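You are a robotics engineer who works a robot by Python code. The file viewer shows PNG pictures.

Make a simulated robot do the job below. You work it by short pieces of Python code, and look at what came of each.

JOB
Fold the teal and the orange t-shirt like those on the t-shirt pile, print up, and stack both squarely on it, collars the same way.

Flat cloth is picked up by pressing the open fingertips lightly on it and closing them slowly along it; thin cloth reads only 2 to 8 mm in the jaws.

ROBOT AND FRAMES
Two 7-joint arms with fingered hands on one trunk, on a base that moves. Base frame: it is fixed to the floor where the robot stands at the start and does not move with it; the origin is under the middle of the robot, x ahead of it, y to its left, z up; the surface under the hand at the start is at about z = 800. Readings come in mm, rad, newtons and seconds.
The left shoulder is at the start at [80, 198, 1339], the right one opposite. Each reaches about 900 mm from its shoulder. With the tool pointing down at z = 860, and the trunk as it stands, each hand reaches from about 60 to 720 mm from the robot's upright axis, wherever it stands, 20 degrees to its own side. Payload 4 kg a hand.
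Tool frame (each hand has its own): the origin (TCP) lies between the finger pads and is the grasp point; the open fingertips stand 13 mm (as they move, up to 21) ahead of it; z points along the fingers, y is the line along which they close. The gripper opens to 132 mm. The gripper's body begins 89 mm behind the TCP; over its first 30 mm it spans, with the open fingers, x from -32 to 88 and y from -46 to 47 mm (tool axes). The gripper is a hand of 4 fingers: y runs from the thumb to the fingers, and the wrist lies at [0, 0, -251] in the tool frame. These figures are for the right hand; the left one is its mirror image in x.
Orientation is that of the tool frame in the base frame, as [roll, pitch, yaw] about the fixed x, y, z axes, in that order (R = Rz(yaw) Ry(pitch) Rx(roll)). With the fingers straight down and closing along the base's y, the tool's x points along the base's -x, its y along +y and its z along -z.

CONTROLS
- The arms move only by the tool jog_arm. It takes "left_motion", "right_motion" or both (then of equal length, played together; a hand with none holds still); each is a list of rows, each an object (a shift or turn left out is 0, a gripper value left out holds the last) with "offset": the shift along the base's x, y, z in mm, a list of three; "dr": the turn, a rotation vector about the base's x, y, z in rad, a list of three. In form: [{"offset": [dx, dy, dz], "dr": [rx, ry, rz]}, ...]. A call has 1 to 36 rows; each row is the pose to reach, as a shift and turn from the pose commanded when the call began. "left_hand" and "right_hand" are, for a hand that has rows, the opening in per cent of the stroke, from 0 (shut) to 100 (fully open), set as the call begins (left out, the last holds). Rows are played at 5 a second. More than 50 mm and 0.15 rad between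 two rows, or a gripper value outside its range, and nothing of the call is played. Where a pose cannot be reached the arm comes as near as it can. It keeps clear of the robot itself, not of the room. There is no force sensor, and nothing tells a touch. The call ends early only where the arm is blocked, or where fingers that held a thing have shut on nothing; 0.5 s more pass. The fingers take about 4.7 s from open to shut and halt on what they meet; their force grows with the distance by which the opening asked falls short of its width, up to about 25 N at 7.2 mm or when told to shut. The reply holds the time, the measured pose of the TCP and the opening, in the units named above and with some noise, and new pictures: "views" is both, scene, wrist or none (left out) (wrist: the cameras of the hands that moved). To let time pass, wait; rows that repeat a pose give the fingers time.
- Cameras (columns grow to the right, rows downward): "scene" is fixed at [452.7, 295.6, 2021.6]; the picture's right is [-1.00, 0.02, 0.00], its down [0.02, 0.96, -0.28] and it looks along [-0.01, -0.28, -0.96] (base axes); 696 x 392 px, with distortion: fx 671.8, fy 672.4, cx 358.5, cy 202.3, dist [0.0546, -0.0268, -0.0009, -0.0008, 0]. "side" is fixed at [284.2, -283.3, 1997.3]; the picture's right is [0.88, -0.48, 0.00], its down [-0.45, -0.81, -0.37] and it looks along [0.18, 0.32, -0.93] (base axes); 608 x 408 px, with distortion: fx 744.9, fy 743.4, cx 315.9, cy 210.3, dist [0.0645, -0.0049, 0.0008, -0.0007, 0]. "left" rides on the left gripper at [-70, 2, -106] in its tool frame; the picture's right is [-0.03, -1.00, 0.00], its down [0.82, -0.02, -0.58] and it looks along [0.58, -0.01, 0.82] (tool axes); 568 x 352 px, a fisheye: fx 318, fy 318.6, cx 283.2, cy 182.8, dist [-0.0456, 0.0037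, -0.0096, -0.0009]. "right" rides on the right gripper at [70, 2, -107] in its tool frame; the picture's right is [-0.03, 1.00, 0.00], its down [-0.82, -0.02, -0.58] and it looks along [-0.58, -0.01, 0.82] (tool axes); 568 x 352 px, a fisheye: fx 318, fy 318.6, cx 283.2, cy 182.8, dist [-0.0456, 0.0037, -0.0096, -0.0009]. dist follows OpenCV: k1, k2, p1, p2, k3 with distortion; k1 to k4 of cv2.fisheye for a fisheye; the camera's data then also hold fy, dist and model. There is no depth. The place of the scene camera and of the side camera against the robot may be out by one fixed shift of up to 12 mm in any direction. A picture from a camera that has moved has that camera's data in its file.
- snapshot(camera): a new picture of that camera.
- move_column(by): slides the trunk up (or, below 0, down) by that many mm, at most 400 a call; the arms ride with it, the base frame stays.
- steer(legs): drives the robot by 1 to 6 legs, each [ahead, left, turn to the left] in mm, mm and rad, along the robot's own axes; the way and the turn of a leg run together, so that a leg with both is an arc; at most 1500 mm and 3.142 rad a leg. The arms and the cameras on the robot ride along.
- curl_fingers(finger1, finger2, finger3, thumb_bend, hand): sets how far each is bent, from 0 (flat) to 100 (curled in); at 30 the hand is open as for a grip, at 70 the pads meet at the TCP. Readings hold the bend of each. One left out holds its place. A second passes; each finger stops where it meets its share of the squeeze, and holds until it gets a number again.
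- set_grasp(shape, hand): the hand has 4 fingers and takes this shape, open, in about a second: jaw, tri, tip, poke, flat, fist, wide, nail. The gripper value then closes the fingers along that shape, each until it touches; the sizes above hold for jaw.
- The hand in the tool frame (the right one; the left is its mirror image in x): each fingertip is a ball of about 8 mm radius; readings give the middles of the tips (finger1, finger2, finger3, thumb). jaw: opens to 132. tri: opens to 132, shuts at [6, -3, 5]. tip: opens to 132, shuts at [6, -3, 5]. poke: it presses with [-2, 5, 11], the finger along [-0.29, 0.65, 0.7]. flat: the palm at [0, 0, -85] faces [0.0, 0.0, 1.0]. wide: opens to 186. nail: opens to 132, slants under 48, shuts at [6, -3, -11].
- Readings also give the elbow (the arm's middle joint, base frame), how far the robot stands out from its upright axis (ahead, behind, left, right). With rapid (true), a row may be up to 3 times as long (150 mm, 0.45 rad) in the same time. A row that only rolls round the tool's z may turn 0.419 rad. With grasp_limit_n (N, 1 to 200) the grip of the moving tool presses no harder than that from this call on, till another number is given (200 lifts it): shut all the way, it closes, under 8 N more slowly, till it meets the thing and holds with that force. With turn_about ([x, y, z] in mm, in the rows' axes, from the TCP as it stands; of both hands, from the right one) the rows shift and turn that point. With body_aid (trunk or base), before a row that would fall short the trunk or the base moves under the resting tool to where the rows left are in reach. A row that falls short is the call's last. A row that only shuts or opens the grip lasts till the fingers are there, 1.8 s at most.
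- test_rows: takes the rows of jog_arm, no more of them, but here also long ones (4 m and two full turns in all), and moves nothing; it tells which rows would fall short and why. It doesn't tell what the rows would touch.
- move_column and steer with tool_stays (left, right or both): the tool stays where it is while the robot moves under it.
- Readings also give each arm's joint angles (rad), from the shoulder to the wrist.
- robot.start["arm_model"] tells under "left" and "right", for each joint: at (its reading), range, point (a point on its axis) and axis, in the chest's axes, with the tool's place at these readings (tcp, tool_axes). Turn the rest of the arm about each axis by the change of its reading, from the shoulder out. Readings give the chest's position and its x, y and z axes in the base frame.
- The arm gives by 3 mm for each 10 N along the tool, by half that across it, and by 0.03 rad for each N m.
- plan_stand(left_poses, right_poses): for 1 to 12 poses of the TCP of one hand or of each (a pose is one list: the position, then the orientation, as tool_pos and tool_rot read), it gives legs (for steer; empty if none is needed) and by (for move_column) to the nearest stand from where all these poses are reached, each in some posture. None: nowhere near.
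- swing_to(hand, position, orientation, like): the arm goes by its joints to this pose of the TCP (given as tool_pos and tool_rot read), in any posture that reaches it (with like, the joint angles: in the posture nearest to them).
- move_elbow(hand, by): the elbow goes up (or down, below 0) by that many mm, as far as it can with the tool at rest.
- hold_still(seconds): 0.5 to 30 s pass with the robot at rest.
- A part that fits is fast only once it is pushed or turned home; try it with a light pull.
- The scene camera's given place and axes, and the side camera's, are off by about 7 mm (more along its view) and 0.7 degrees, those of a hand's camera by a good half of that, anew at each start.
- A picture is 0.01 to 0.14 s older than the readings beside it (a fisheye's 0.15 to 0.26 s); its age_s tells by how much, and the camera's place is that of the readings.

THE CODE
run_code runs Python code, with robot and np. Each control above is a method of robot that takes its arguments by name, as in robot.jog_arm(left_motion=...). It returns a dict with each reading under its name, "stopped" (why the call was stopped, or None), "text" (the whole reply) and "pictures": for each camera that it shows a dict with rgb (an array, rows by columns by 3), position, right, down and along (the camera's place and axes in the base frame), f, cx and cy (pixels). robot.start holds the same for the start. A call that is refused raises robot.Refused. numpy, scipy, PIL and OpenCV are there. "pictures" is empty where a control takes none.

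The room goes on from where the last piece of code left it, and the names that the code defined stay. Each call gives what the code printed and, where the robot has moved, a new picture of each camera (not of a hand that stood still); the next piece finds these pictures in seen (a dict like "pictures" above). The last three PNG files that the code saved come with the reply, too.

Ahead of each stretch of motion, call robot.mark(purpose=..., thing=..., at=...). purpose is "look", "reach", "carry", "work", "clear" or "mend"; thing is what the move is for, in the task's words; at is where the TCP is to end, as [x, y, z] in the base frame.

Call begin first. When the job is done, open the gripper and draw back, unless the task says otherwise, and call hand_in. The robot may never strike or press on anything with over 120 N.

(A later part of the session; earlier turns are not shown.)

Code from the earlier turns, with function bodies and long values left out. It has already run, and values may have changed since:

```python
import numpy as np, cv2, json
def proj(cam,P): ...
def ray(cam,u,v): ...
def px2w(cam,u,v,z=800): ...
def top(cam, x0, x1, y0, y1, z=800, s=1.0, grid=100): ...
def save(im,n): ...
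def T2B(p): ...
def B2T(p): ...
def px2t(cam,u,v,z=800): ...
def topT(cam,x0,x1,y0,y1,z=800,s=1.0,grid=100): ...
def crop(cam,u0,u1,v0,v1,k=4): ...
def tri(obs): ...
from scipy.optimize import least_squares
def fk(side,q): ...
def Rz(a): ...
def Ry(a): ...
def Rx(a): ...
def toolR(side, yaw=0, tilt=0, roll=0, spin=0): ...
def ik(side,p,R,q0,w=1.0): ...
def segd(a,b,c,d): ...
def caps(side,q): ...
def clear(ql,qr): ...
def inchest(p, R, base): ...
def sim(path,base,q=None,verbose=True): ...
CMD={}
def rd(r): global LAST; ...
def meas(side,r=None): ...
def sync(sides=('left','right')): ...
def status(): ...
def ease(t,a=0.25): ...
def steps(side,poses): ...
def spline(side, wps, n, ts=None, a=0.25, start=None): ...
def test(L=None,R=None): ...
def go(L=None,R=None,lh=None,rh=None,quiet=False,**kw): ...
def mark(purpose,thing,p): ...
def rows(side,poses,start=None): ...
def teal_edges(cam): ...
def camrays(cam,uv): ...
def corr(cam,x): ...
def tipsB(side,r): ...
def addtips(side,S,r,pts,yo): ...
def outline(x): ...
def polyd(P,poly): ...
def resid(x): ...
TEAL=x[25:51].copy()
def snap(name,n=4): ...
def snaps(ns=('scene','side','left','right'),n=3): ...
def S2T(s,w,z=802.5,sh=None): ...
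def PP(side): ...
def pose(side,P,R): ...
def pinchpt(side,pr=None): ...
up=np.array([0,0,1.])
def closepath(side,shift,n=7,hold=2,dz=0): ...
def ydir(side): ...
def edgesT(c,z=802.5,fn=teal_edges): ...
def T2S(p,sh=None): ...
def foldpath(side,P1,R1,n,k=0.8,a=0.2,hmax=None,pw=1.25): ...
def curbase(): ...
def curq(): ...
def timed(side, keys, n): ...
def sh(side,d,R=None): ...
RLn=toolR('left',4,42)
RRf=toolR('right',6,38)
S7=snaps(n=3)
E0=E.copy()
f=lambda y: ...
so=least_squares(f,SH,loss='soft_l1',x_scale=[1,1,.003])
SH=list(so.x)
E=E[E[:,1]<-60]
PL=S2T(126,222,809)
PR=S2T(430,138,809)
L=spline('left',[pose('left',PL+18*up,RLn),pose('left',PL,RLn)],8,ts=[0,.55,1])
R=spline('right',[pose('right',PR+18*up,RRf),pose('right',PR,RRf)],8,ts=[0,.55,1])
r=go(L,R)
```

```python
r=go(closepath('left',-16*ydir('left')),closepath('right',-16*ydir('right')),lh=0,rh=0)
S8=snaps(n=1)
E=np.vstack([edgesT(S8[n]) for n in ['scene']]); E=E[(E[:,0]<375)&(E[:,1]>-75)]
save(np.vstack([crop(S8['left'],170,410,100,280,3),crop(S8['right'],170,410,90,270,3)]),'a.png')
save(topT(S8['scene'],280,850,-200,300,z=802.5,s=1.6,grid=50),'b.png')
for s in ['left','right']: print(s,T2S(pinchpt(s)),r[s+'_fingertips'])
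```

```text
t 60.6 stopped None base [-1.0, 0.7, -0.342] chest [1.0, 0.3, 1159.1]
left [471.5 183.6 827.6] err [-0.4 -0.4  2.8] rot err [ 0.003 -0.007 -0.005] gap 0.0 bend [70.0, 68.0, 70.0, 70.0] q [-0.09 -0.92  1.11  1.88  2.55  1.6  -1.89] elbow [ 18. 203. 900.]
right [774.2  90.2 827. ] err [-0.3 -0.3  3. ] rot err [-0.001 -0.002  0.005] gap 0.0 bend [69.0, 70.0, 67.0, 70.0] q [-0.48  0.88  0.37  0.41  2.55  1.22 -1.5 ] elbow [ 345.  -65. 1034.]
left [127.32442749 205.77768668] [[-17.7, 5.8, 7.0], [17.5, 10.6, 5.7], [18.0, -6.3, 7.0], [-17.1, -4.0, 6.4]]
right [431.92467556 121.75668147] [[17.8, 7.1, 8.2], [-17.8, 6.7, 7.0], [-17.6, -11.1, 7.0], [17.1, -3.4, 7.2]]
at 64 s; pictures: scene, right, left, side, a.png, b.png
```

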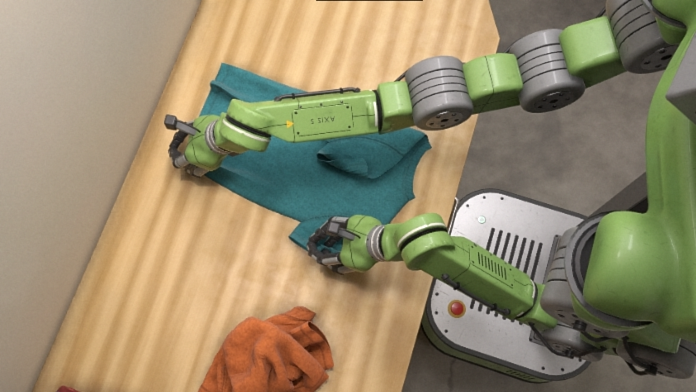

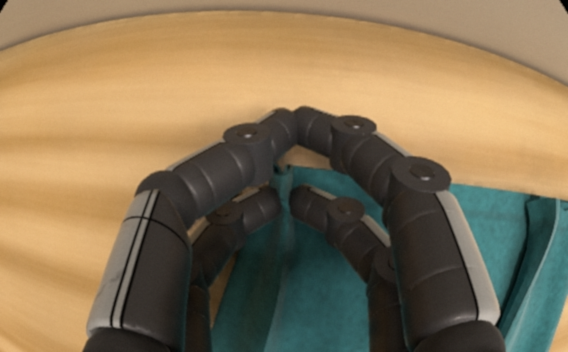

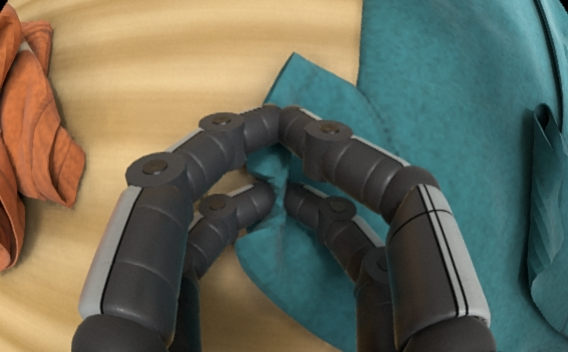

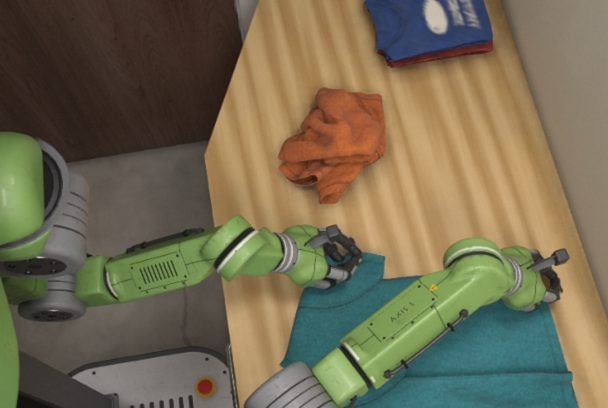

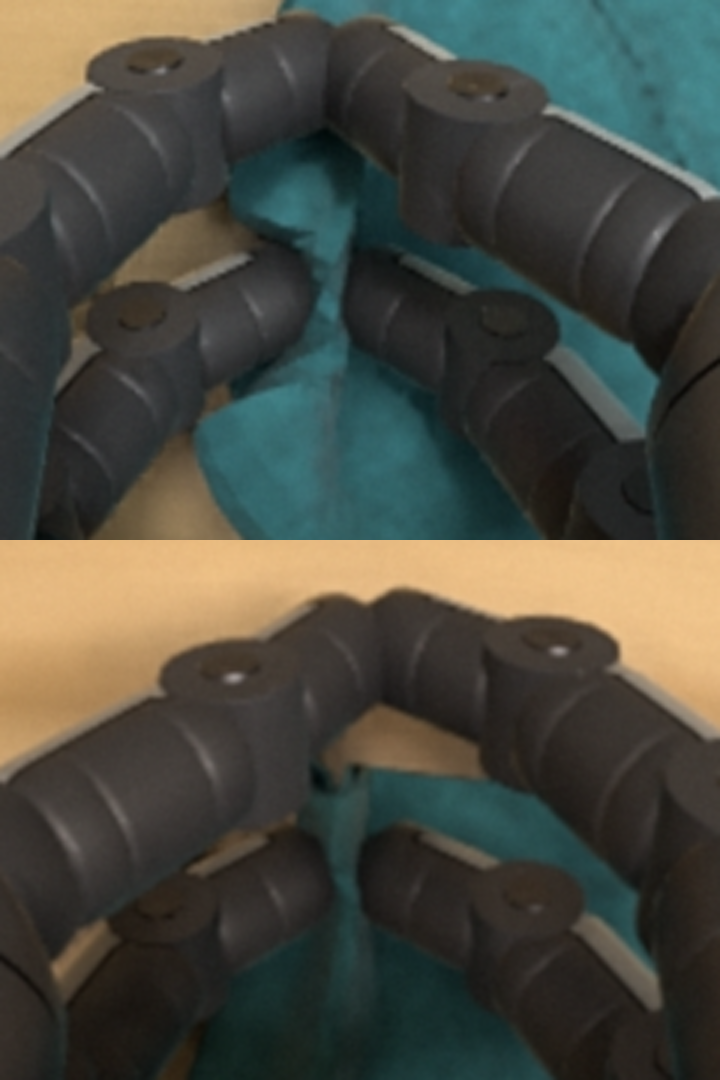

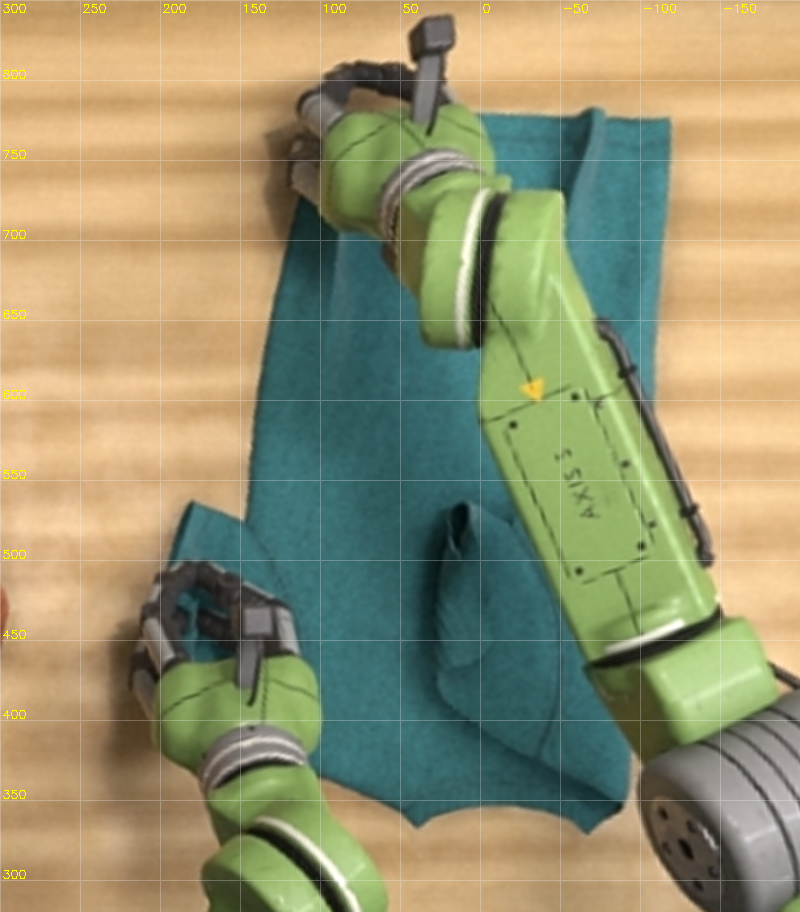

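```python
SH[1]+=4.7
R=foldpath('right',S2T(431,45,817),toolR('right',1,38),18,hmax=26)
L=foldpath('left',S2T(126,-31,826),toolR('left',-7,44,-18),18,hmax=88)
test(L,R)
sim([{'left':l,'right':r_} for l,r_ in list(zip(L,R))[5::4]],curbase(),curq())
mark('work','teal t-shirt',L[-1][0])
r=go(L,R)
S9=snaps(n=1)
for n in ['left','right','scene','side']:
    E=np.array([T2S(p) for p in edgesT(S9[n],807)])
    for sg in (1,-1):
        F=E[E[:,1]*sg>55]
        print(n,[(s0,round(float(np.median(F[(F[:,0]>s0)&(F[:,0]<s0+40),1])))) for s0 in range(0,440,40) if ((F[:,0]>s0)&(F[:,0]<s0+40)).sum()>1])
```

```text
left hand would fall short: row 14, 15, 16, 17, 18 (row 14: the arm would meet the other arm; short by 14.0 mm and 0.017 rad; the last pose is in reach with the trunk moved by 50.0 mm; with body_aid the robot looks for a place from which the rows are in reach)
l e=0,0.00 q=[-0.27 -0.9   1.3   1.85  2.43  1.83 -1.85] el=[ 50. 206. 914.] | r e=0,0.00 q=[-0.46  0.83  0.45  0.44  2.53  1.3  -1.54] el=[ 341.  -73. 1032.] |  clr 69
l e=0,0.00 q=[-0.43 -0.83  1.36  1.79  2.38  1.91 -1.76] el=[ 74. 200. 919.] | r e=0,0.00 q=[-0.43  0.76  0.53  0.48  2.52  1.36 -1.57] el=[ 338.  -83. 1026.] |  clr 25
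l e=0,0.00 q=[-0.57 -0.75  1.19  1.76  2.46  1.69 -1.52] el=[ 72. 203. 900.] | r e=0,0.00 q=[-0.41  0.71  0.55  0.51  2.52  1.36 -1.57] el=[ 333.  -92. 1014.] |  clr 4
l e=0,0.00 q=[-0.64 -0.7   1.09  1.71  2.52  1.55 -1.39] el=[ 73. 203. 889.] | r e=0,0.00 q=[-0.39  0.68  0.56  0.53  2.52  1.35 -1.56] el=[ 331.  -98. 1007.] |  clr 0
t 69.8 stopped None base [-1.0, 0.7, -0.342] chest [2.6, -0.2, 1159.1]
left [4.638e+02 3.000e-01 8.815e+02] err [ 1.4 45.4 40.2] rot err [ 0.061 -0.002  0.037] gap 0.0 bend [70.0, 69.0, 70.0, 70.0] q [-0.56 -0.76  1.18  1.81  2.43  1.75 -1.56] elbow [ 73. 204. 899.]
right [771.1  27.5 840. ] err [ 0.2 10.4  8. ] rot err [0.    0.    0.021] gap 0.0 bend [70.0, 71.0, 68.0, 70.0] q [-0.41  0.68  0.58  0.53  2.52  1.37 -1.58] elbow [ 331.  -95. 1010.]
!! ['left hand out of reach, approached as far as the arm can: row 14 (row 14: the arm would meet the other arm; short by 14.0 mm and 0.017 rad)']
left [(120, 96), (160, 96), (200, 95), (240, 92)]
left [(160, -81), (200, -82), (240, -83), (280, -82)]
right []
right [(360, -91), (400, -92)]
scene [(80, 94), (120, 93), (160, 92), (200, 92), (240, 89), (280, 86), (320, 84)]
scene [(400, -89)]
side [(120, 94), (160, 94), (200, 94)]
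side []
at 73 s; pictures: scene, right, left, side
```

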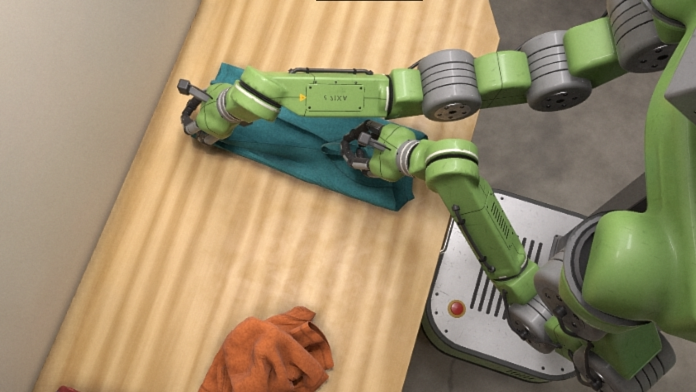

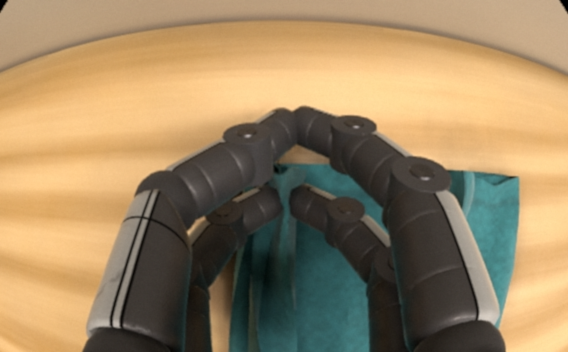

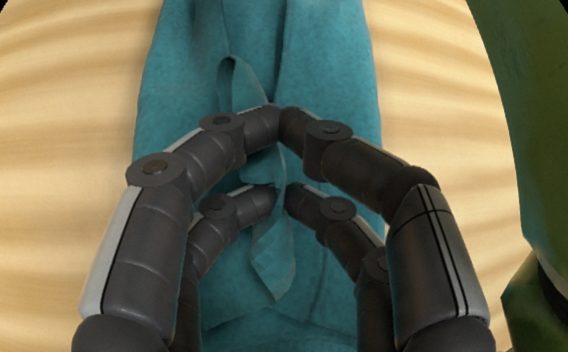

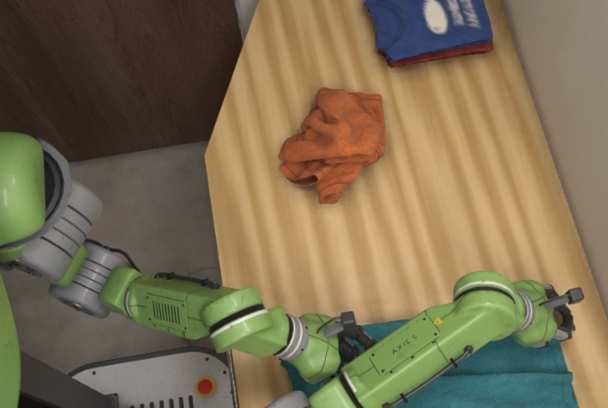

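```python
def ok(L=None,R=None,show=True):
    kw={}
    if L is not None: kw['left_motion']=rows('left',L)
    if R is not None: kw['right_motion']=rows('right',R)
    t=robot.test_rows(**kw)['text']; good='fall short' not in t
    if show and not good: print('\n'.join(l for l in t.split('\n') if 'fingertips' not in l))
    return good
def pspline(side,wps,n,ts=None,a=0.25):
    # like spline, but on the pinch point
    w=spline(side,wps,n,ts,a,start=(pinchpt(side,CMD[side]),CMD[side][1])); return [pose(side,p,R) for p,R in w]
for yaw,tilt,roll,fy in [(-12,46,-24,1),(-16,46,-24,1),(-12,50,-26,1),(-12,46,-24,-6),(-20,48,-26,-4)]:
    L=pspline('left',[(S2T(126,-31,828),toolR('left',yaw,tilt,roll))],7,a=0.3)
    R=pspline('right',[(S2T(431,45,817),toolR('right',fy,38))],7,a=0.3)
    print(yaw,tilt,roll,fy,ok(L,R),steps('left',L))
```

```text
-12 46 -24 1 True (np.float64(12.004499739574971), 0.04158770612520686)
-16 46 -24 1 True (np.float64(12.11425073548071), 0.050837362077785636)
-12 50 -26 1 True (np.float64(11.818861258007013), 0.04933681535995244)
-12 46 -24 -6 True (np.float64(12.004499739574971), 0.04158770612520686)
-20 48 -26 -4 True (np.float64(12.099047812621743), 0.06524715430533064)
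at 77 s; pictures: scene, side
```

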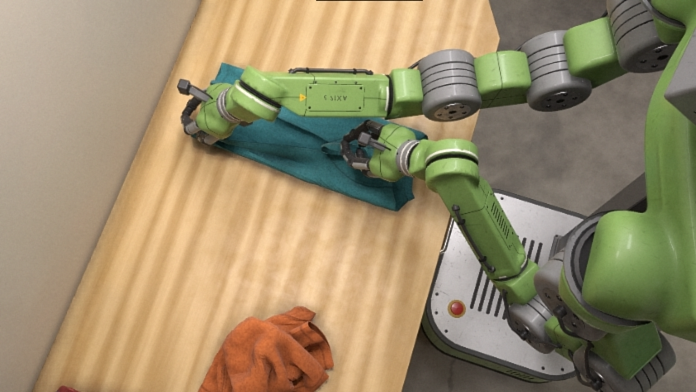

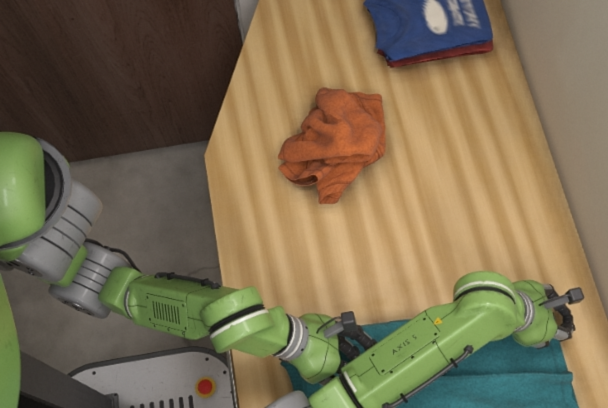

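```python
L=pspline('left',[(S2T(126,-36,828),toolR('left',-14,47,-25))],7,a=0.3)
R=pspline('right',[(S2T(431,44,817),toolR('right',-1,38))],7,a=0.3)
assert ok(L,R)
r=go(L,R)
def widths(S,names,z=807,fn=teal_edges):
  for n in names:
    E=np.array([T2S(p) for p in edgesT(S[n],z,fn)])
    if len(E)==0: continue
    for sg in (1,-1):
        F=E[E[:,1]*sg>55]
        print(n,[(s0,round(float(np.median(F[(F[:,0]>s0)&(F[:,0]<s0+40),1])))) for s0 in range(0,440,40) if ((F[:,0]>s0)&(F[:,0]<s0+40)).sum()>1])
S9=snaps(n=1); widths(S9,S9.keys())
```

```text
t 81.7 stopped None base [-1.0, 0.7, -0.342] chest [2.4, -0.2, 1159.1]
left [462.4 -49.5 843. ] err [ 0.1 -0.3 -0. ] rot err [ 0.002  0.002 -0.004] gap 0.0 bend [70.0, 69.0, 70.0, 70.0] q [-0.52 -0.7   0.96  1.83  2.8   1.41 -1.48] elbow [ 59. 211. 878.]
right [771.2  16.1 832.8] err [0.3 0.3 0.8] rot err [ 0.001  0.    -0.004] gap 0.0 bend [70.0, 71.0, 68.0, 70.0] q [-0.4   0.67  0.57  0.54  2.49  1.37 -1.52] elbow [ 330.  -96. 1006.]
scene [(80, 70), (120, 71), (160, 72), (200, 72), (240, 71), (280, 72)]
scene [(400, -89)]
side []
side []
left [(80, 72), (120, 73), (160, 74), (200, 73), (240, 74)]
left [(40, -78), (160, -82), (200, -83), (240, -84)]
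right []
right [(360, -90), (400, -92)]
at 85 s; pictures: scene, right, left, side
```

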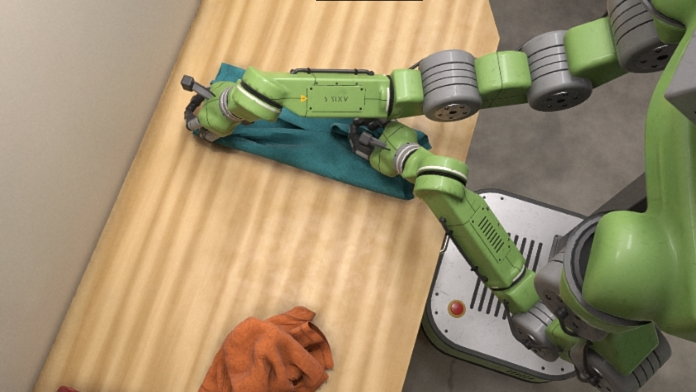

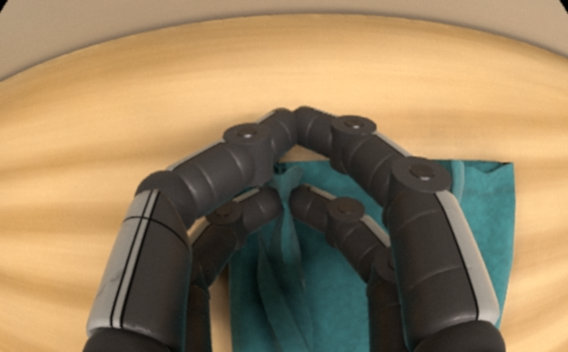

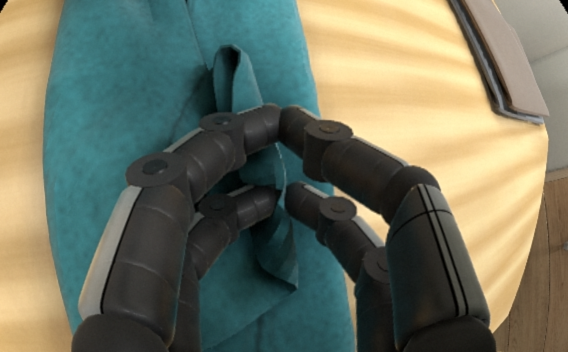

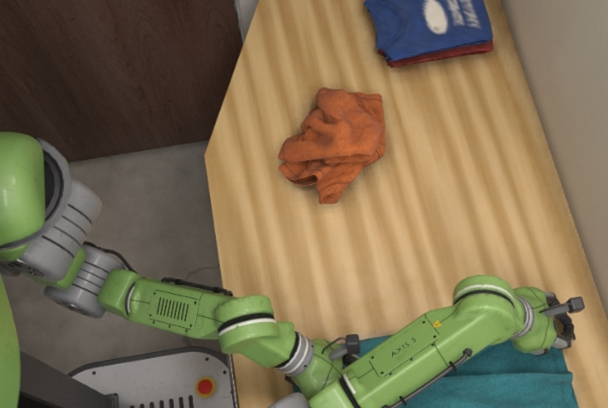

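```python
def timedp(side,keys,n):
    c=CMD[side]; CMD[side]=(pinchpt(side,c),c[1])
    try: w=timed(side,keys,n)
    finally: CMD[side]=c
    return [pose(side,p,R) for p,R in w]
Rr=CMD['right'][1]; Rl=CMD['left'][1]
R=timedp('right',[(2,(S2T(431,42,817),Rr)),(4,(S2T(431,28,818),Rr)),(7,(S2T(431,0,821),Rr)),(10,(S2T(428,-12,860),Rr)),(14,(S2T(415,-40,900),toolR('right',5,38)))],14)
L=timedp('left',[(3,(S2T(126,-36,833),Rl)),(7,(S2T(126,-22,880),toolR('left',-14,47,-25))),(14,(S2T(126,90,905),toolR('left',-10,42,-5)))],14)
assert ok(L,R)
mark('clear','teal t-shirt',R[-1][0])
r=go(L,R,lh=20,rh=14)
S10=snaps(n=2); widths(S10,S10.keys())
save(np.hstack([topT(S10['scene'],280,850,-200,200,z=806,s=1.6,grid=50),topT(S10['side'],280,850,-200,200,z=806,s=1.6,grid=50)]),'b.png')
```

```text
left hand would fall short: row 5, 6 (row 5: the arm would meet the other arm; short by 8.0 mm and 0.0 rad; another posture of the arm reaches the last pose; with body_aid the robot looks for a place from which the rows are in reach)
Traceback (most recent call last):
  File "code31", line 10, in <module>
    assert ok(L,R)
           ~~^^^^^
AssertionError
at 87 s; pictures: scene, side
```

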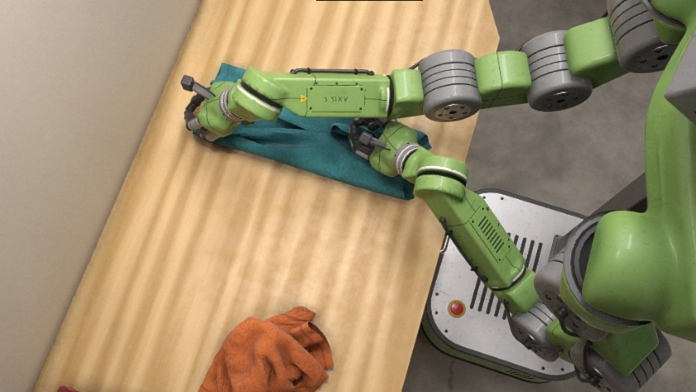

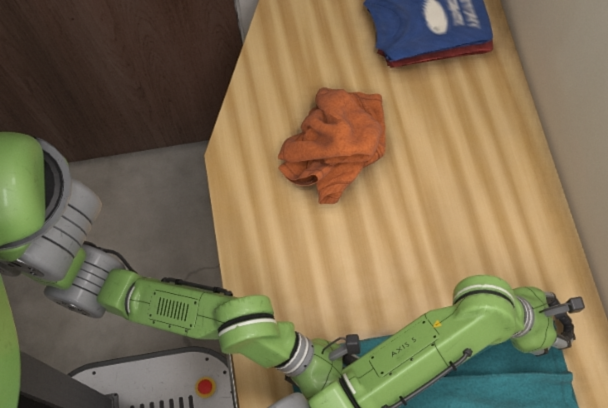

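```python
L=timedp('left',[(3,(S2T(126,-36,833),toolR('left',-17,47,-26))),(7,(S2T(126,-14,874),toolR('left',-21,48,-27))),(14,(S2T(126,100,905),toolR('left',-12,42,-8)))],14)
assert ok(L,R)
mark('clear','teal t-shirt',R[-1][0])
r=go(L,R,lh=20,rh=14)
S10=snaps(n=2); widths(S10,S10.keys())
save(np.hstack([topT(S10['scene'],280,850,-200,200,z=806,s=1.6,grid=50),topT(S10['side'],280,850,-200,200,z=806,s=1.6,grid=50)]),'b.png')
```

```text
t 91.7 stopped stopped in row 7 (left hand): the arm was blocked (arm near the other arm); the commanded pose is now the measured one base [-1.0, 0.7, -0.342] chest [2.7, -0.1, 1159.1]
left [462.9 -43.3 864.7] err [  -4.1 -125.4  -55.9] rot err [-0.336  0.002 -0.09 ] gap 27.4 bend [62.0, 62.0, 62.0, 62.0] q [-0.42 -0.47  0.66  2.06  2.88  1.63 -1.68] elbow [ 78. 199. 852.]
right [770.   -8.2 834.9] err [ 18.   58.3 -80.1] rot err [ 0.001  0.    -0.109] gap 19.6 bend [64.0, 64.0, 64.0, 64.0] q [-0.37  0.6   0.63  0.58  2.5   1.4  -1.58] elbow [ 326. -109.  998.]
!! ['stopped in row 7 (left hand): the arm was blocked (arm near the other arm); the commanded pose is now the measured one']
scene [(80, 74), (120, 75), (160, 77), (200, 79), (240, 80), (280, 79), (320, 78), (360, 76)]
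scene []
side [(120, 76), (160, 76), (200, 78), (240, 79)]
side []
left [(80, 78), (120, 78), (160, 79), (200, 80), (240, 81)]
left [(0, -77), (40, -77), (80, -76), (120, -78), (160, -79), (200, -82), (240, -84)]
right []
right []
at 92 s; pictures: scene, right, left, side, b.png
```

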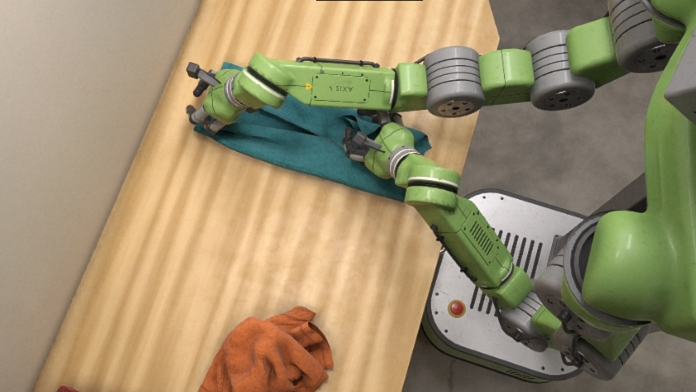

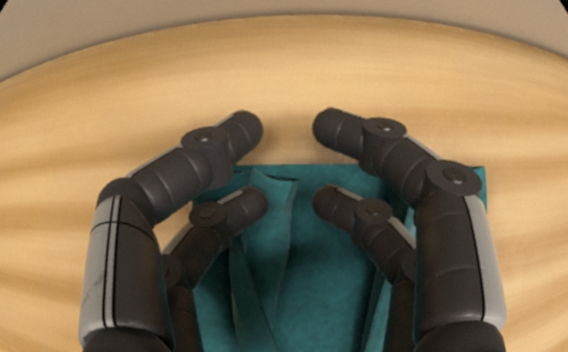

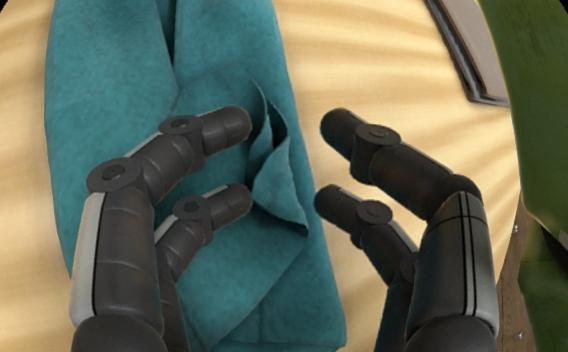

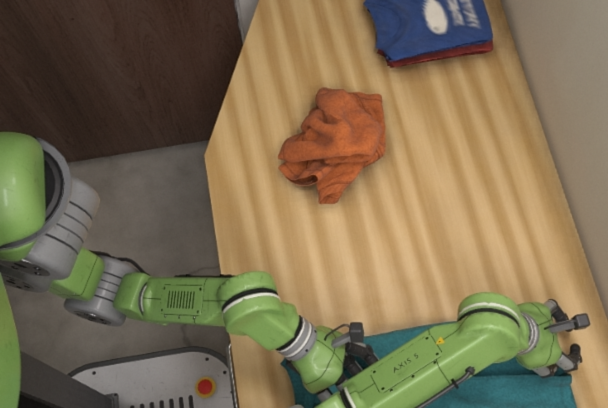

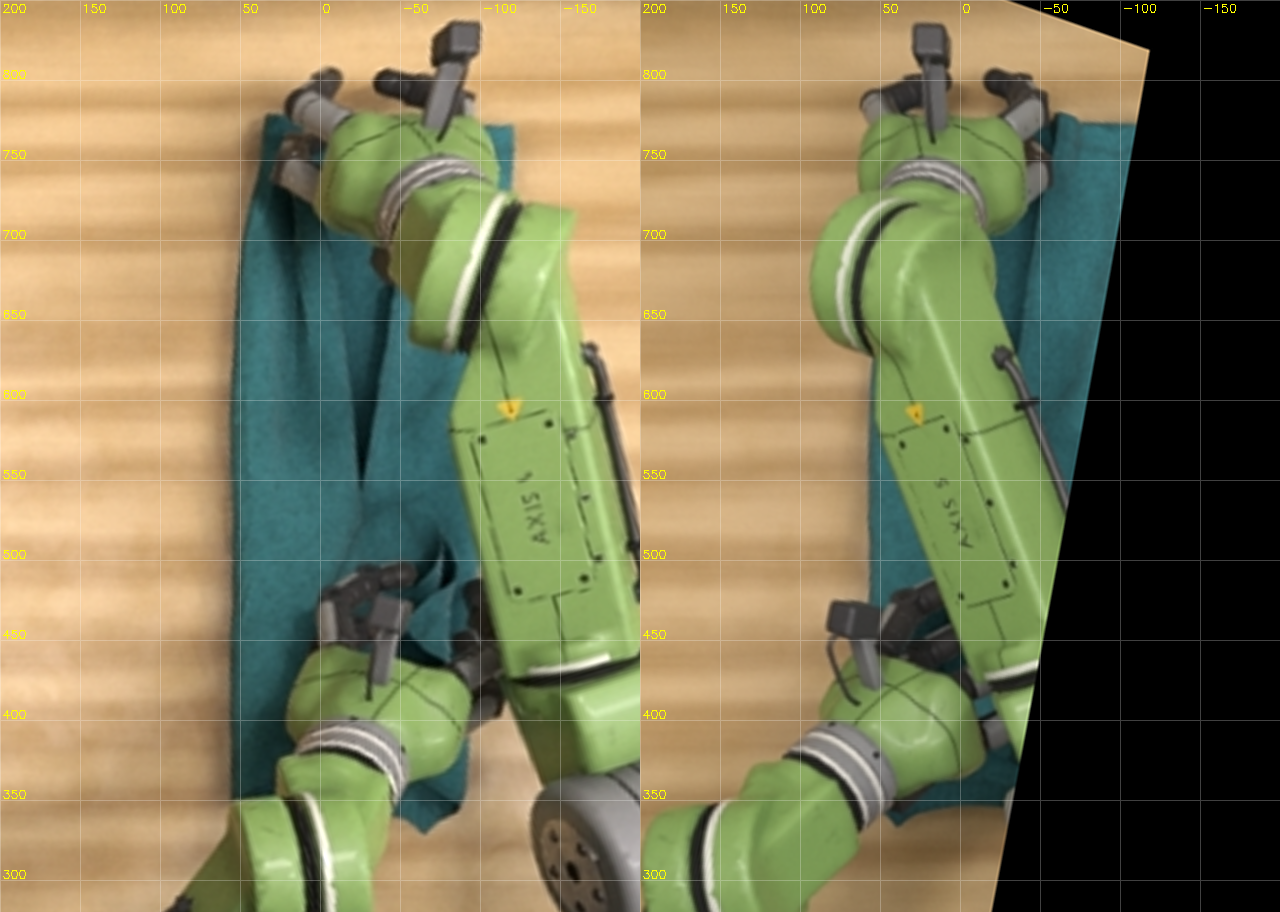

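```python
print(T2S(pinchpt('left')),pinchpt('left'),T2S(pinchpt('right')),pinchpt('right'))
Rr=toolR('right',-1,38)
R=timedp('right',[(4,(S2T(431,-2,820),Rr)),(7,(S2T(429,-10,850),Rr)),(14,(S2T(410,-90,905),toolR('right',5,38)))],14)
L=timedp('left',[(5,(S2T(126,30,872),toolR('left',-16,46,-18))),(14,(S2T(140,150,905),toolR('left',-8,38,0)))],14)
assert ok(L,R)
sim([{'left':l,'right':r_} for l,r_ in list(zip(L,R))[1::3]],curbase(),curq())
r=go(L,R)
S10=snaps(n=2); widths(S10,S10.keys())
save(np.hstack([topT(S10['scene'],280,850,-200,200,z=806,s=1.6,grid=50),topT(S10['side'],280,850,-200,200,z=806,s=1.6,grid=50)]),'b.png')
```

```text
[125.98459665 -29.69847467] [452.42743802 -47.56886037 849.849747  ] [430.96848547  20.101135  ] [758.89458265  -7.90700428 819.88054516]
l e=0,0.00 q=[-0.4  -0.47  0.69  2.06  2.84  1.69 -1.73] el=[ 79. 198. 854.] | r e=0,0.00 q=[-0.35  0.61  0.62  0.57  2.52  1.39 -1.6 ] el=[ 326. -113.  999.] |  clr 30
l e=0,0.00 q=[-0.33 -0.52  0.8   2.08  2.72  1.85 -1.89] el=[ 80. 197. 862.] | r e=0,0.00 q=[-0.32  0.57  0.66  0.6   2.53  1.42 -1.64] el=[ 324. -121.  996.] |  clr 56
l e=0,0.00 q=[-0.25 -0.55  0.96  2.02  2.56  2.05 -2.08] el=[ 93. 193. 876.] | r e=0,0.00 q=[-0.3   0.54  0.75  0.62  2.51  1.52 -1.72] el=[ 323. -127. 1004.] |  clr 94
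l e=0,0.00 q=[-0.19 -0.58  1.14  1.9   2.38  2.21 -2.27] el=[107. 191. 895.] | r e=0,0.00 q=[-0.21  0.44  0.89  0.69  2.56  1.63 -1.92] el=[ 313. -152. 1003.] |  clr 159
l e=0,0.00 q=[-0.16 -0.59  1.21  1.85  2.3   2.26 -2.36] el=[114. 191. 904.] | r e=0,0.00 q=[-0.15  0.39  0.96  0.72  2.6   1.69 -2.04] el=[ 309. -167. 1003.] |  clr 197
t 95.7 stopped None base [-1.0, 0.7, -0.342] chest [2.6, -0.7, 1159.1]
left [483.1 129.8 919.4] err [-0.3 -0.2 -0.6] rot err [-0.002  0.003 -0.001] gap 27.2 bend [62.0, 62.0, 62.0, 62.0] q [-0.16 -0.58  1.18  1.88  2.29  2.29 -2.38] elbow [115. 191. 900.]
right [ 745.6 -115.7  919.8] err [ 0.3  0.6 -0.2] rot err [ 0.005 -0.004  0.001] gap 19.6 bend [64.0, 64.0, 64.0, 64.0] q [-0.15  0.38  0.97  0.74  2.6   1.7  -2.05] elbow [ 307. -168. 1000.]
scene [(160, 78), (200, 80), (240, 80), (280, 79), (320, 78), (360, 76), (400, 71)]
scene [(0, -73), (40, -76), (80, -76), (120, -78), (160, -79), (200, -82), (240, -85), (280, -86), (320, -88), (360, -92)]
side [(0, 71), (40, 74), (80, 75), (120, 76), (160, 77), (200, 79), (240, 79), (280, 78), (320, 78), (360, 76), (400, 70)]
side []
left [(200, 82), (240, 83), (280, 82)]
left [(0, -79), (40, -79), (80, -78), (120, -80), (160, -81), (200, -84), (240, -86), (280, -86), (320, -87)]
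right [(400, 72)]
right [(280, -86), (320, -88), (360, -88), (400, -91)]
at 96 s; pictures: scene, right, left, side, b.png
```

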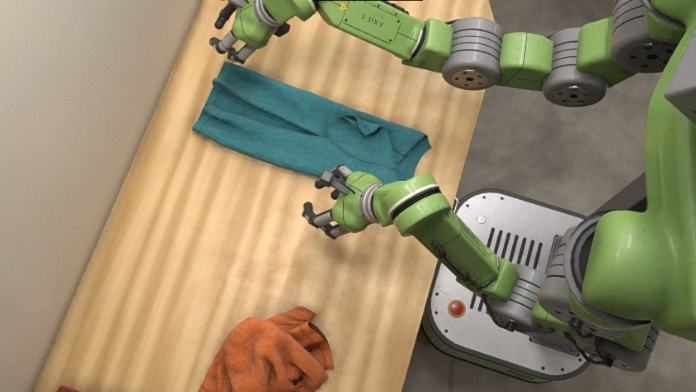

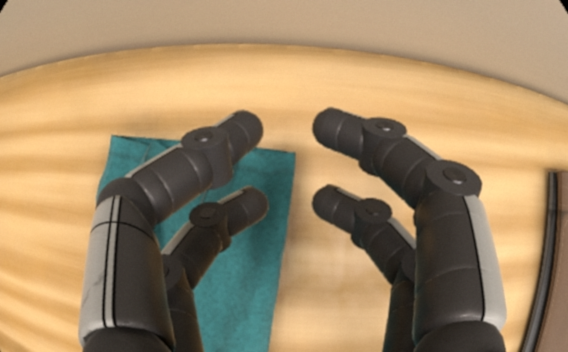

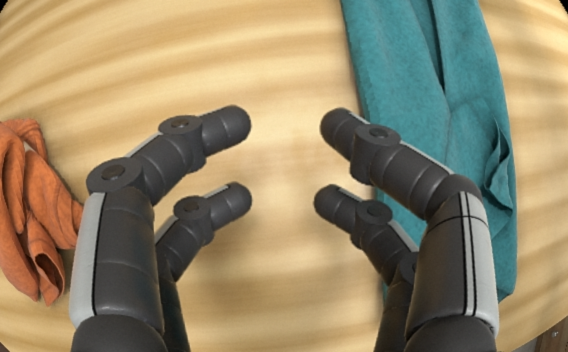

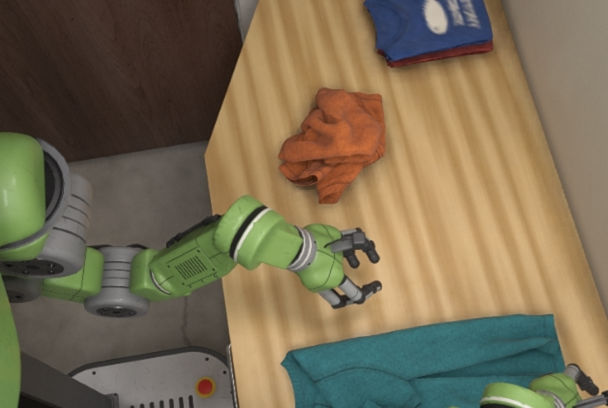

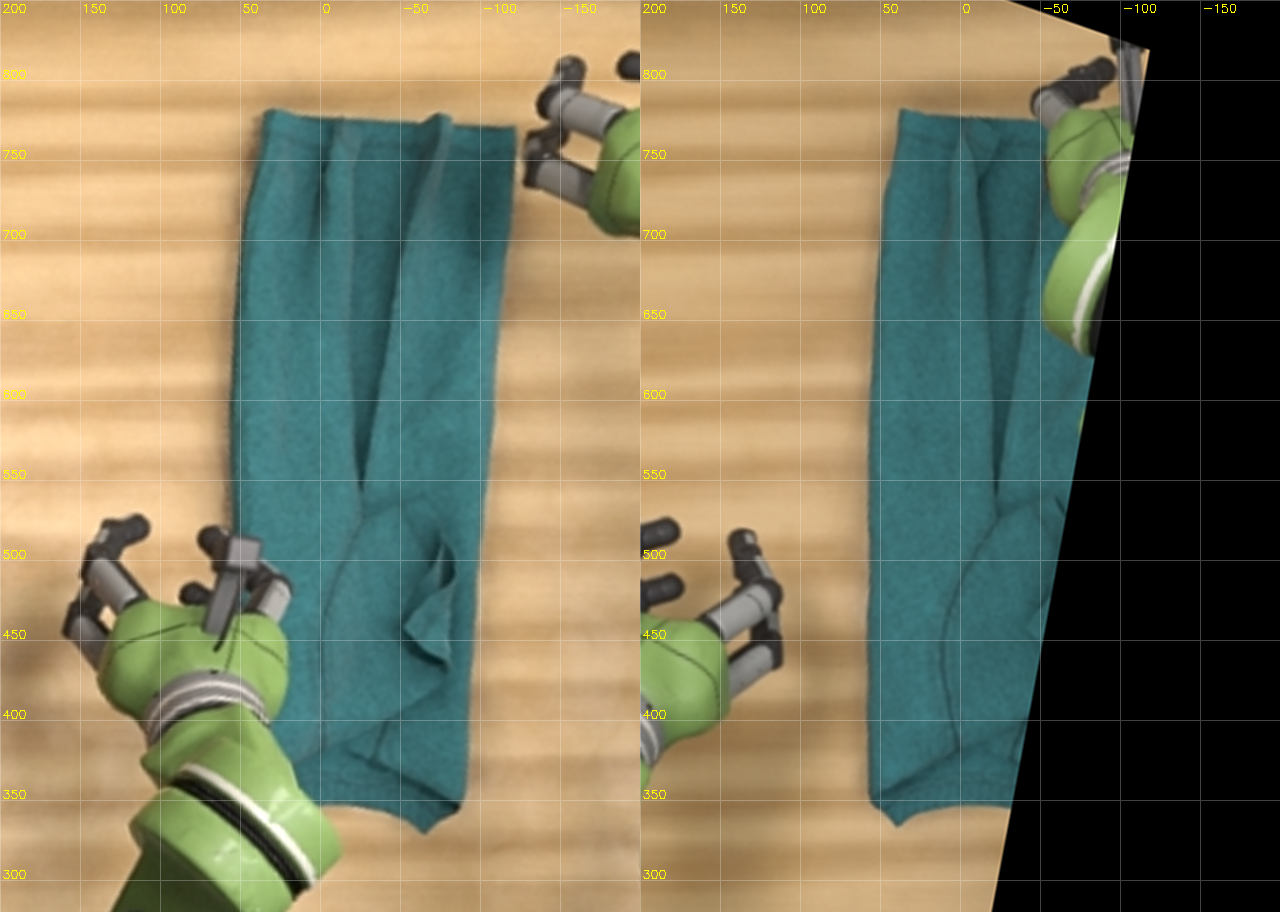

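```python
b=curbase(); print(b)
for yaw,tilt in [(45,30),(45,25),(55,28),(35,30),(40,22)]:
    print('yaw',yaw,'tilt',tilt)
    path=[{'left':pose('left',[752,10,810],toolR('left',-yaw-3,tilt)),'right':pose('right',[746,-96,810],toolR('right',yaw-3,tilt))},
          {'left':pose('left',[560,22,970],toolR('left',-yaw-3,tilt+5)),'right':pose('right',[554,-80,970],toolR('right',yaw-3,tilt+5))},
          {'left':pose('left',[375,33,830],toolR('left',-yaw-3,tilt+5)),'right':pose('right',[370,-68,830],toolR('right',yaw-3,tilt+5))}]
    sim(path,b,curq())
```

```text
(np.float64(-1.170738866388287), np.float64(0.345500371530725), np.float64(-1.0451565934741551), 1159.1)
yaw 45 tilt 30
l e=5,0.05 q=[-0.18  1.06 -0.21  1.01  2.86  1.74 -2.72] el=[373. 139. 994.] | r e=3,0.03 q=[-0.08  1.   -0.2   1.11  2.86  1.81 -2.77] el=[ 361. -181.  978.] |  clr 17
l e=0,0.00 q=[-0.18  0.08  1.15  1.27  2.49  2.56 -3.  ] el=[262. 161. 969.] | r e=0,0.00 q=[-0.1  -0.02  1.26  1.24  2.51  2.54 -3.  ] el=[ 241. -185.  971.] |  clr 15
l e=0,0.00 q=[-0.29 -0.62  0.82  2.14  2.65  2.23 -2.75] el=[ 53. 206. 865.] | r e=0,0.00 q=[-0.23 -0.72  0.87  2.15  2.67  2.18 -2.72] el=[  27. -209.  873.] |  clr 14
yaw 45 tilt 25
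l e=2,0.02 q=[-0.18  1.15 -0.2   0.82  2.86  1.71 -2.72] el=[ 387.  135. 1024.] | r e=0,0.00 q=[-0.09  0.92  0.17  0.72  2.86  1.76 -2.76] el=[ 373. -178. 1013.] |  clr 16
l e=0,0.00 q=[-0.2   0.05  1.37  0.98  2.46  2.52 -3.  ] el=[ 257.  157. 1002.] | r e=0,0.00 q=[-0.13 -0.05  1.48  0.96  2.47  2.51 -3.  ] el=[ 237. -181. 1003.] |  clr 14
l e=0,0.00 q=[-0.33 -0.72  1.06  1.95  2.56  2.28 -2.77] el=[ 62. 204. 887.] | r e=0,0.00 q=[-0.27 -0.81  1.1   1.97  2.58  2.24 -2.74] el=[  37. -208.  893.] |  clr 13
yaw 55 tilt 28
l e=10,0.08 q=[-0.17  1.13 -0.21  0.9   2.86  1.78 -2.91] el=[ 383.  139. 1014.] | r e=6,0.05 q=[-0.07  1.08 -0.21  0.99  2.86  1.86 -2.96] el=[ 373. -182.  999.] |  clr 12
l e=3,0.03 q=[-0.15 -0.08  1.66  0.67  2.76  2.25 -3.  ] el=[ 234.  170. 1029.] | r e=5,0.05 q=[-0.08 -0.16  1.66  0.78  2.74  2.29 -3.  ] el=[ 218. -190. 1017.] |  clr 5
l e=0,0.00 q=[-0.23 -0.98  1.36  1.75  2.83  2.07 -2.9 ] el=[ 40. 207. 924.] | r e=0,0.00 q=[-0.17 -1.01  1.32  1.82  2.82  2.09 -2.9 ] el=[  20. -207.  921.] |  clr 11
yaw 35 tilt 30
l e=0,0.00 q=[-0.18  0.96 -0.08  0.98  2.86  1.68 -2.53] el=[367. 139. 986.] | r e=0,0.00 q=[-0.09  0.74  0.3   0.84  2.86  1.7  -2.55] el=[ 350. -178.  981.] |  clr 21
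l e=0,0.00 q=[-0.23  0.12  1.02  1.42  2.32  2.61 -2.89] el=[264. 151. 955.] | r e=0,0.00 q=[-0.15 -0.04  1.24  1.31  2.4   2.51 -2.83] el=[ 235. -177.  964.] |  clr 19
l e=0,0.00 q=[-0.39 -0.54  0.66  2.26  2.49  2.24 -2.55] el=[ 55. 208. 853.] | r e=0,0.00 q=[-0.34 -0.72  0.83  2.2   2.55  2.13 -2.48] el=[  22. -216.  870.] |  clr 17
yaw 40 tilt 22
l e=0,0.00 q=[-0.19  1.11  0.08  0.51  2.85  1.63 -2.6 ] el=[ 394.  129. 1054.] | r e=0,0.00 q=[-0.11  0.9   0.43  0.36  2.85  1.64 -2.63] el=[ 377. -171. 1051.] |  clr 15
l e=0,0.00 q=[-0.24  0.07  1.4   0.92  2.35  2.55 -2.95] el=[ 258.  150. 1010.] | r e=0,0.00 q=[-0.16 -0.07  1.61  0.79  2.43  2.45 -2.89] el=[ 231. -176. 1022.] |  clr 14
l e=0,0.00 q=[-0.39 -0.71  1.09  1.91  2.43  2.35 -2.71] el=[ 71. 201. 890.] | r e=0,0.00 q=[-0.33 -0.88  1.24  1.87  2.5   2.23 -2.63] el=[  40. -210.  908.] |  clr 13
at 96 s; pictures: none, as the robot has not moved
```

```python
for cz in [1100,1060]:
  for yaw,tilt in [(45,22),(50,24)]:
    print('cz',cz,'yaw',yaw,'tilt',tilt)
    path=[{'left':pose('left',[752,10,810],toolR('left',-yaw-3,tilt)),'right':pose('right',[746,-96,810],toolR('right',yaw-3,tilt))},
          {'left':pose('left',[560,22,960],toolR('left',-33,42)),'right':pose('right',[554,-80,960],toolR('right',27,42))},
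          {'left':pose('left',[375,33,830],toolR('left',-38,30)),'right':pose('right',[370,-68,830],toolR('right',32,30))}]
    sim(path,(b[0],b[1],b[2],cz),curq())
save(np.hstack([crop(S10['scene'],420,480,180,270,8),crop(S10['side'],205,265,318,408,8)]),'a.png')
```

```text
cz 1100 yaw 45 tilt 22
l e=0,0.00 q=[-0.19  1.16  0.12  0.52  2.8   1.8  -2.75] el=[ 400.  131. 1019.] | r e=0,0.00 q=[-0.1   0.97  0.49  0.34  2.81  1.79 -2.77] el=[ 382. -174. 1022.] |  clr 10
l e=0,0.00 q=[-0.23  0.11  1.09  1.48  2.33  2.57 -2.77] el=[264. 150. 906.] | r e=0,0.00 q=[-0.16 -0.07  1.33  1.36  2.42  2.46 -2.7 ] el=[ 232. -177.  916.] |  clr 22
l e=0,0.00 q=[-0.41 -0.62  1.13  2.    2.15  2.67 -2.84] el=[ 97. 189. 835.] | r e=0,0.00 q=[-0.36 -0.77  1.25  1.98  2.25  2.53 -2.72] el=[  67. -201.  847.] |  clr 16
cz 1100 yaw 50 tilt 24
l e=0,0.00 q=[-0.17  1.13  0.14  0.54  2.86  1.8  -2.85] el=[ 399.  137. 1014.] | r e=0,0.00 q=[-0.08  0.95  0.49  0.36  2.86  1.8  -2.87] el=[ 381. -179. 1017.] |  clr 14
l e=0,0.00 q=[-0.23  0.11  1.09  1.48  2.33  2.57 -2.77] el=[264. 150. 906.] | r e=0,0.00 q=[-0.16 -0.06  1.32  1.37  2.42  2.47 -2.7 ] el=[ 233. -177.  915.] |  clr 22
l e=0,0.00 q=[-0.41 -0.62  1.13  2.    2.15  2.67 -2.84] el=[ 97. 189. 835.] | r e=0,0.00 q=[-0.36 -0.76  1.24  1.99  2.24  2.54 -2.73] el=[  67. -201.  846.] |  clr 16
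cz 1060 yaw 45 tilt 22
l e=0,0.00 q=[-0.19  1.2   0.15  0.53  2.76  1.9  -2.78] el=[403. 130. 998.] | r e=0,0.00 q=[-0.1   1.02  0.53  0.31  2.77  1.88 -2.79] el=[ 385. -173. 1003.] |  clr 10
l e=0,0.00 q=[-0.23  0.15  1.25  1.31  2.28  2.64 -2.82] el=[272. 148. 901.] | r e=0,0.00 q=[-0.16 -0.02  1.47  1.2   2.37  2.53 -2.75] el=[ 241. -175.  909.] |  clr 22
l e=0,0.00 q=[-0.41 -0.71  1.41  1.85  2.06  2.77 -2.92] el=[105. 186. 828.] | r e=0,0.00 q=[-0.36 -0.84  1.48  1.87  2.15  2.66 -2.83] el=[  78. -197.  835.] |  clr 16
cz 1060 yaw 50 tilt 24
l e=0,0.00 q=[-0.17  1.18  0.17  0.54  2.81  1.9  -2.88] el=[403. 136. 993.] | r e=0,0.00 q=[-0.08  1.    0.54  0.32  2.83  1.88 -2.89] el=[ 384. -179.  999.] |  clr 14
l e=0,0.00 q=[-0.23  0.15  1.25  1.31  2.28  2.65 -2.82] el=[272. 148. 900.] | r e=0,0.00 q=[-0.16 -0.01  1.47  1.21  2.37  2.54 -2.75] el=[ 242. -175.  909.] |  clr 22
l e=0,0.00 q=[-0.41 -0.71  1.41  1.85  2.06  2.77 -2.93] el=[105. 186. 828.] | r e=0,0.00 q=[-0.36 -0.84  1.48  1.88  2.14  2.66 -2.83] el=[  78. -197.  835.] |  clr 16
at 96 s; pictures: a.png
```

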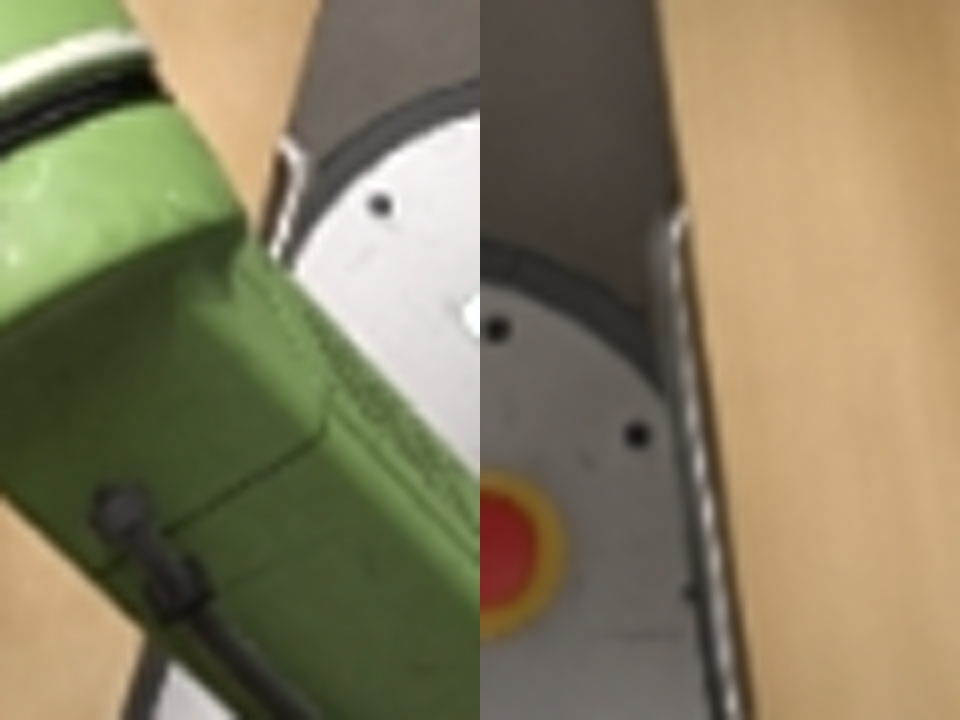

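```python
p,e=tri([(S10['scene'],442.3,252),(S10['side'],229.4,346)]); print('handle',B2T(p),e)
dz=np.array([0,0,70.])
RLh=toolR('left',-48,23); RRh=toolR('right',42,23)
PL=np.array([751,10,808.5]); PR=np.array([745,-95,808.5])
L=pspline('left',[([640,80,925],toolR('left',-30,30)),(PL+dz+[-5,0,50],RLh)],14,a=0.2)
R=pspline('right',[(PR+dz+[-5,0,50],RRh)],14,a=0.2)
print(steps('left',L),steps('right',R),ok(L,R))
L2=[pose('left',PL+dz,RLh)]; R2=[pose('right',PR+dz,RRh)]
print(ok(L+L2,R+R2))
L3=[pose('left',np.array([560,22,960])+dz,toolR('left',-33,42)),pose('left',np.array([375,33,830])+dz,toolR('left',-38,32))]
R3=[pose('right',np.array([554,-80,960])+dz,toolR('right',27,42)),pose('right',np.array([370,-68,830])+dz,toolR('right',32,32))]
print(ok(L+L2+L3,R+R2+R3))
sim([{'left':l,'right':r_} for l,r_ in list(zip(L+L2+L3,R+R2+R3))[4::3]],curbase(),curq());
```

```text
handle [249.89260181 103.49030866 707.58905683] [array([-0.2, -0. ]), array([-0.2,  0. ])]
(np.float64(27.795766436527032), 0.07185865521262534) (np.float64(3.3954461179439663), 0.06206217361206424) True
True
True
l e=0,0.00 q=[-0.11 -0.12  1.15  1.4   2.4   2.34 -2.6 ] el=[222. 179. 936.] | r e=0,0.00 q=[-0.12  0.53  0.91  0.6   2.68  1.78 -2.3 ] el=[ 329. -172. 1029.] |  clr 166
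l e=0,0.00 q=[-0.11  0.28  0.97  1.06  2.51  2.28 -2.7 ] el=[297. 168. 979.] | r e=0,0.00 q=[-0.11  0.67  0.85  0.48  2.72  1.84 -2.51] el=[ 347. -175. 1056.] |  clr 125
l e=0,0.00 q=[-0.15  0.75  0.65  0.71  2.64  2.12 -2.78] el=[ 364.  147. 1043.] | r e=0,0.00 q=[-0.1   0.85  0.74  0.35  2.75  1.9  -2.7 ] el=[ 367. -175. 1088.] |  clr 51
l e=0,0.00 q=[-0.18  1.12  0.33  0.48  2.74  1.94 -2.79] el=[ 397.  132. 1100.] | r e=0,0.00 q=[-0.1   0.97  0.64  0.28  2.77  1.91 -2.8 ] el=[ 378. -175. 1108.] |  clr 13
l e=0,0.00 q=[-0.41 -0.63  1.14  2.03  2.17  2.65 -2.82] el=[ 96. 190. 895.] | r e=0,0.00 q=[-0.35 -0.74  1.21  2.04  2.23  2.57 -2.76] el=[  70. -200.  901.] |  clr 17
at 96 s; pictures: scene, side
```

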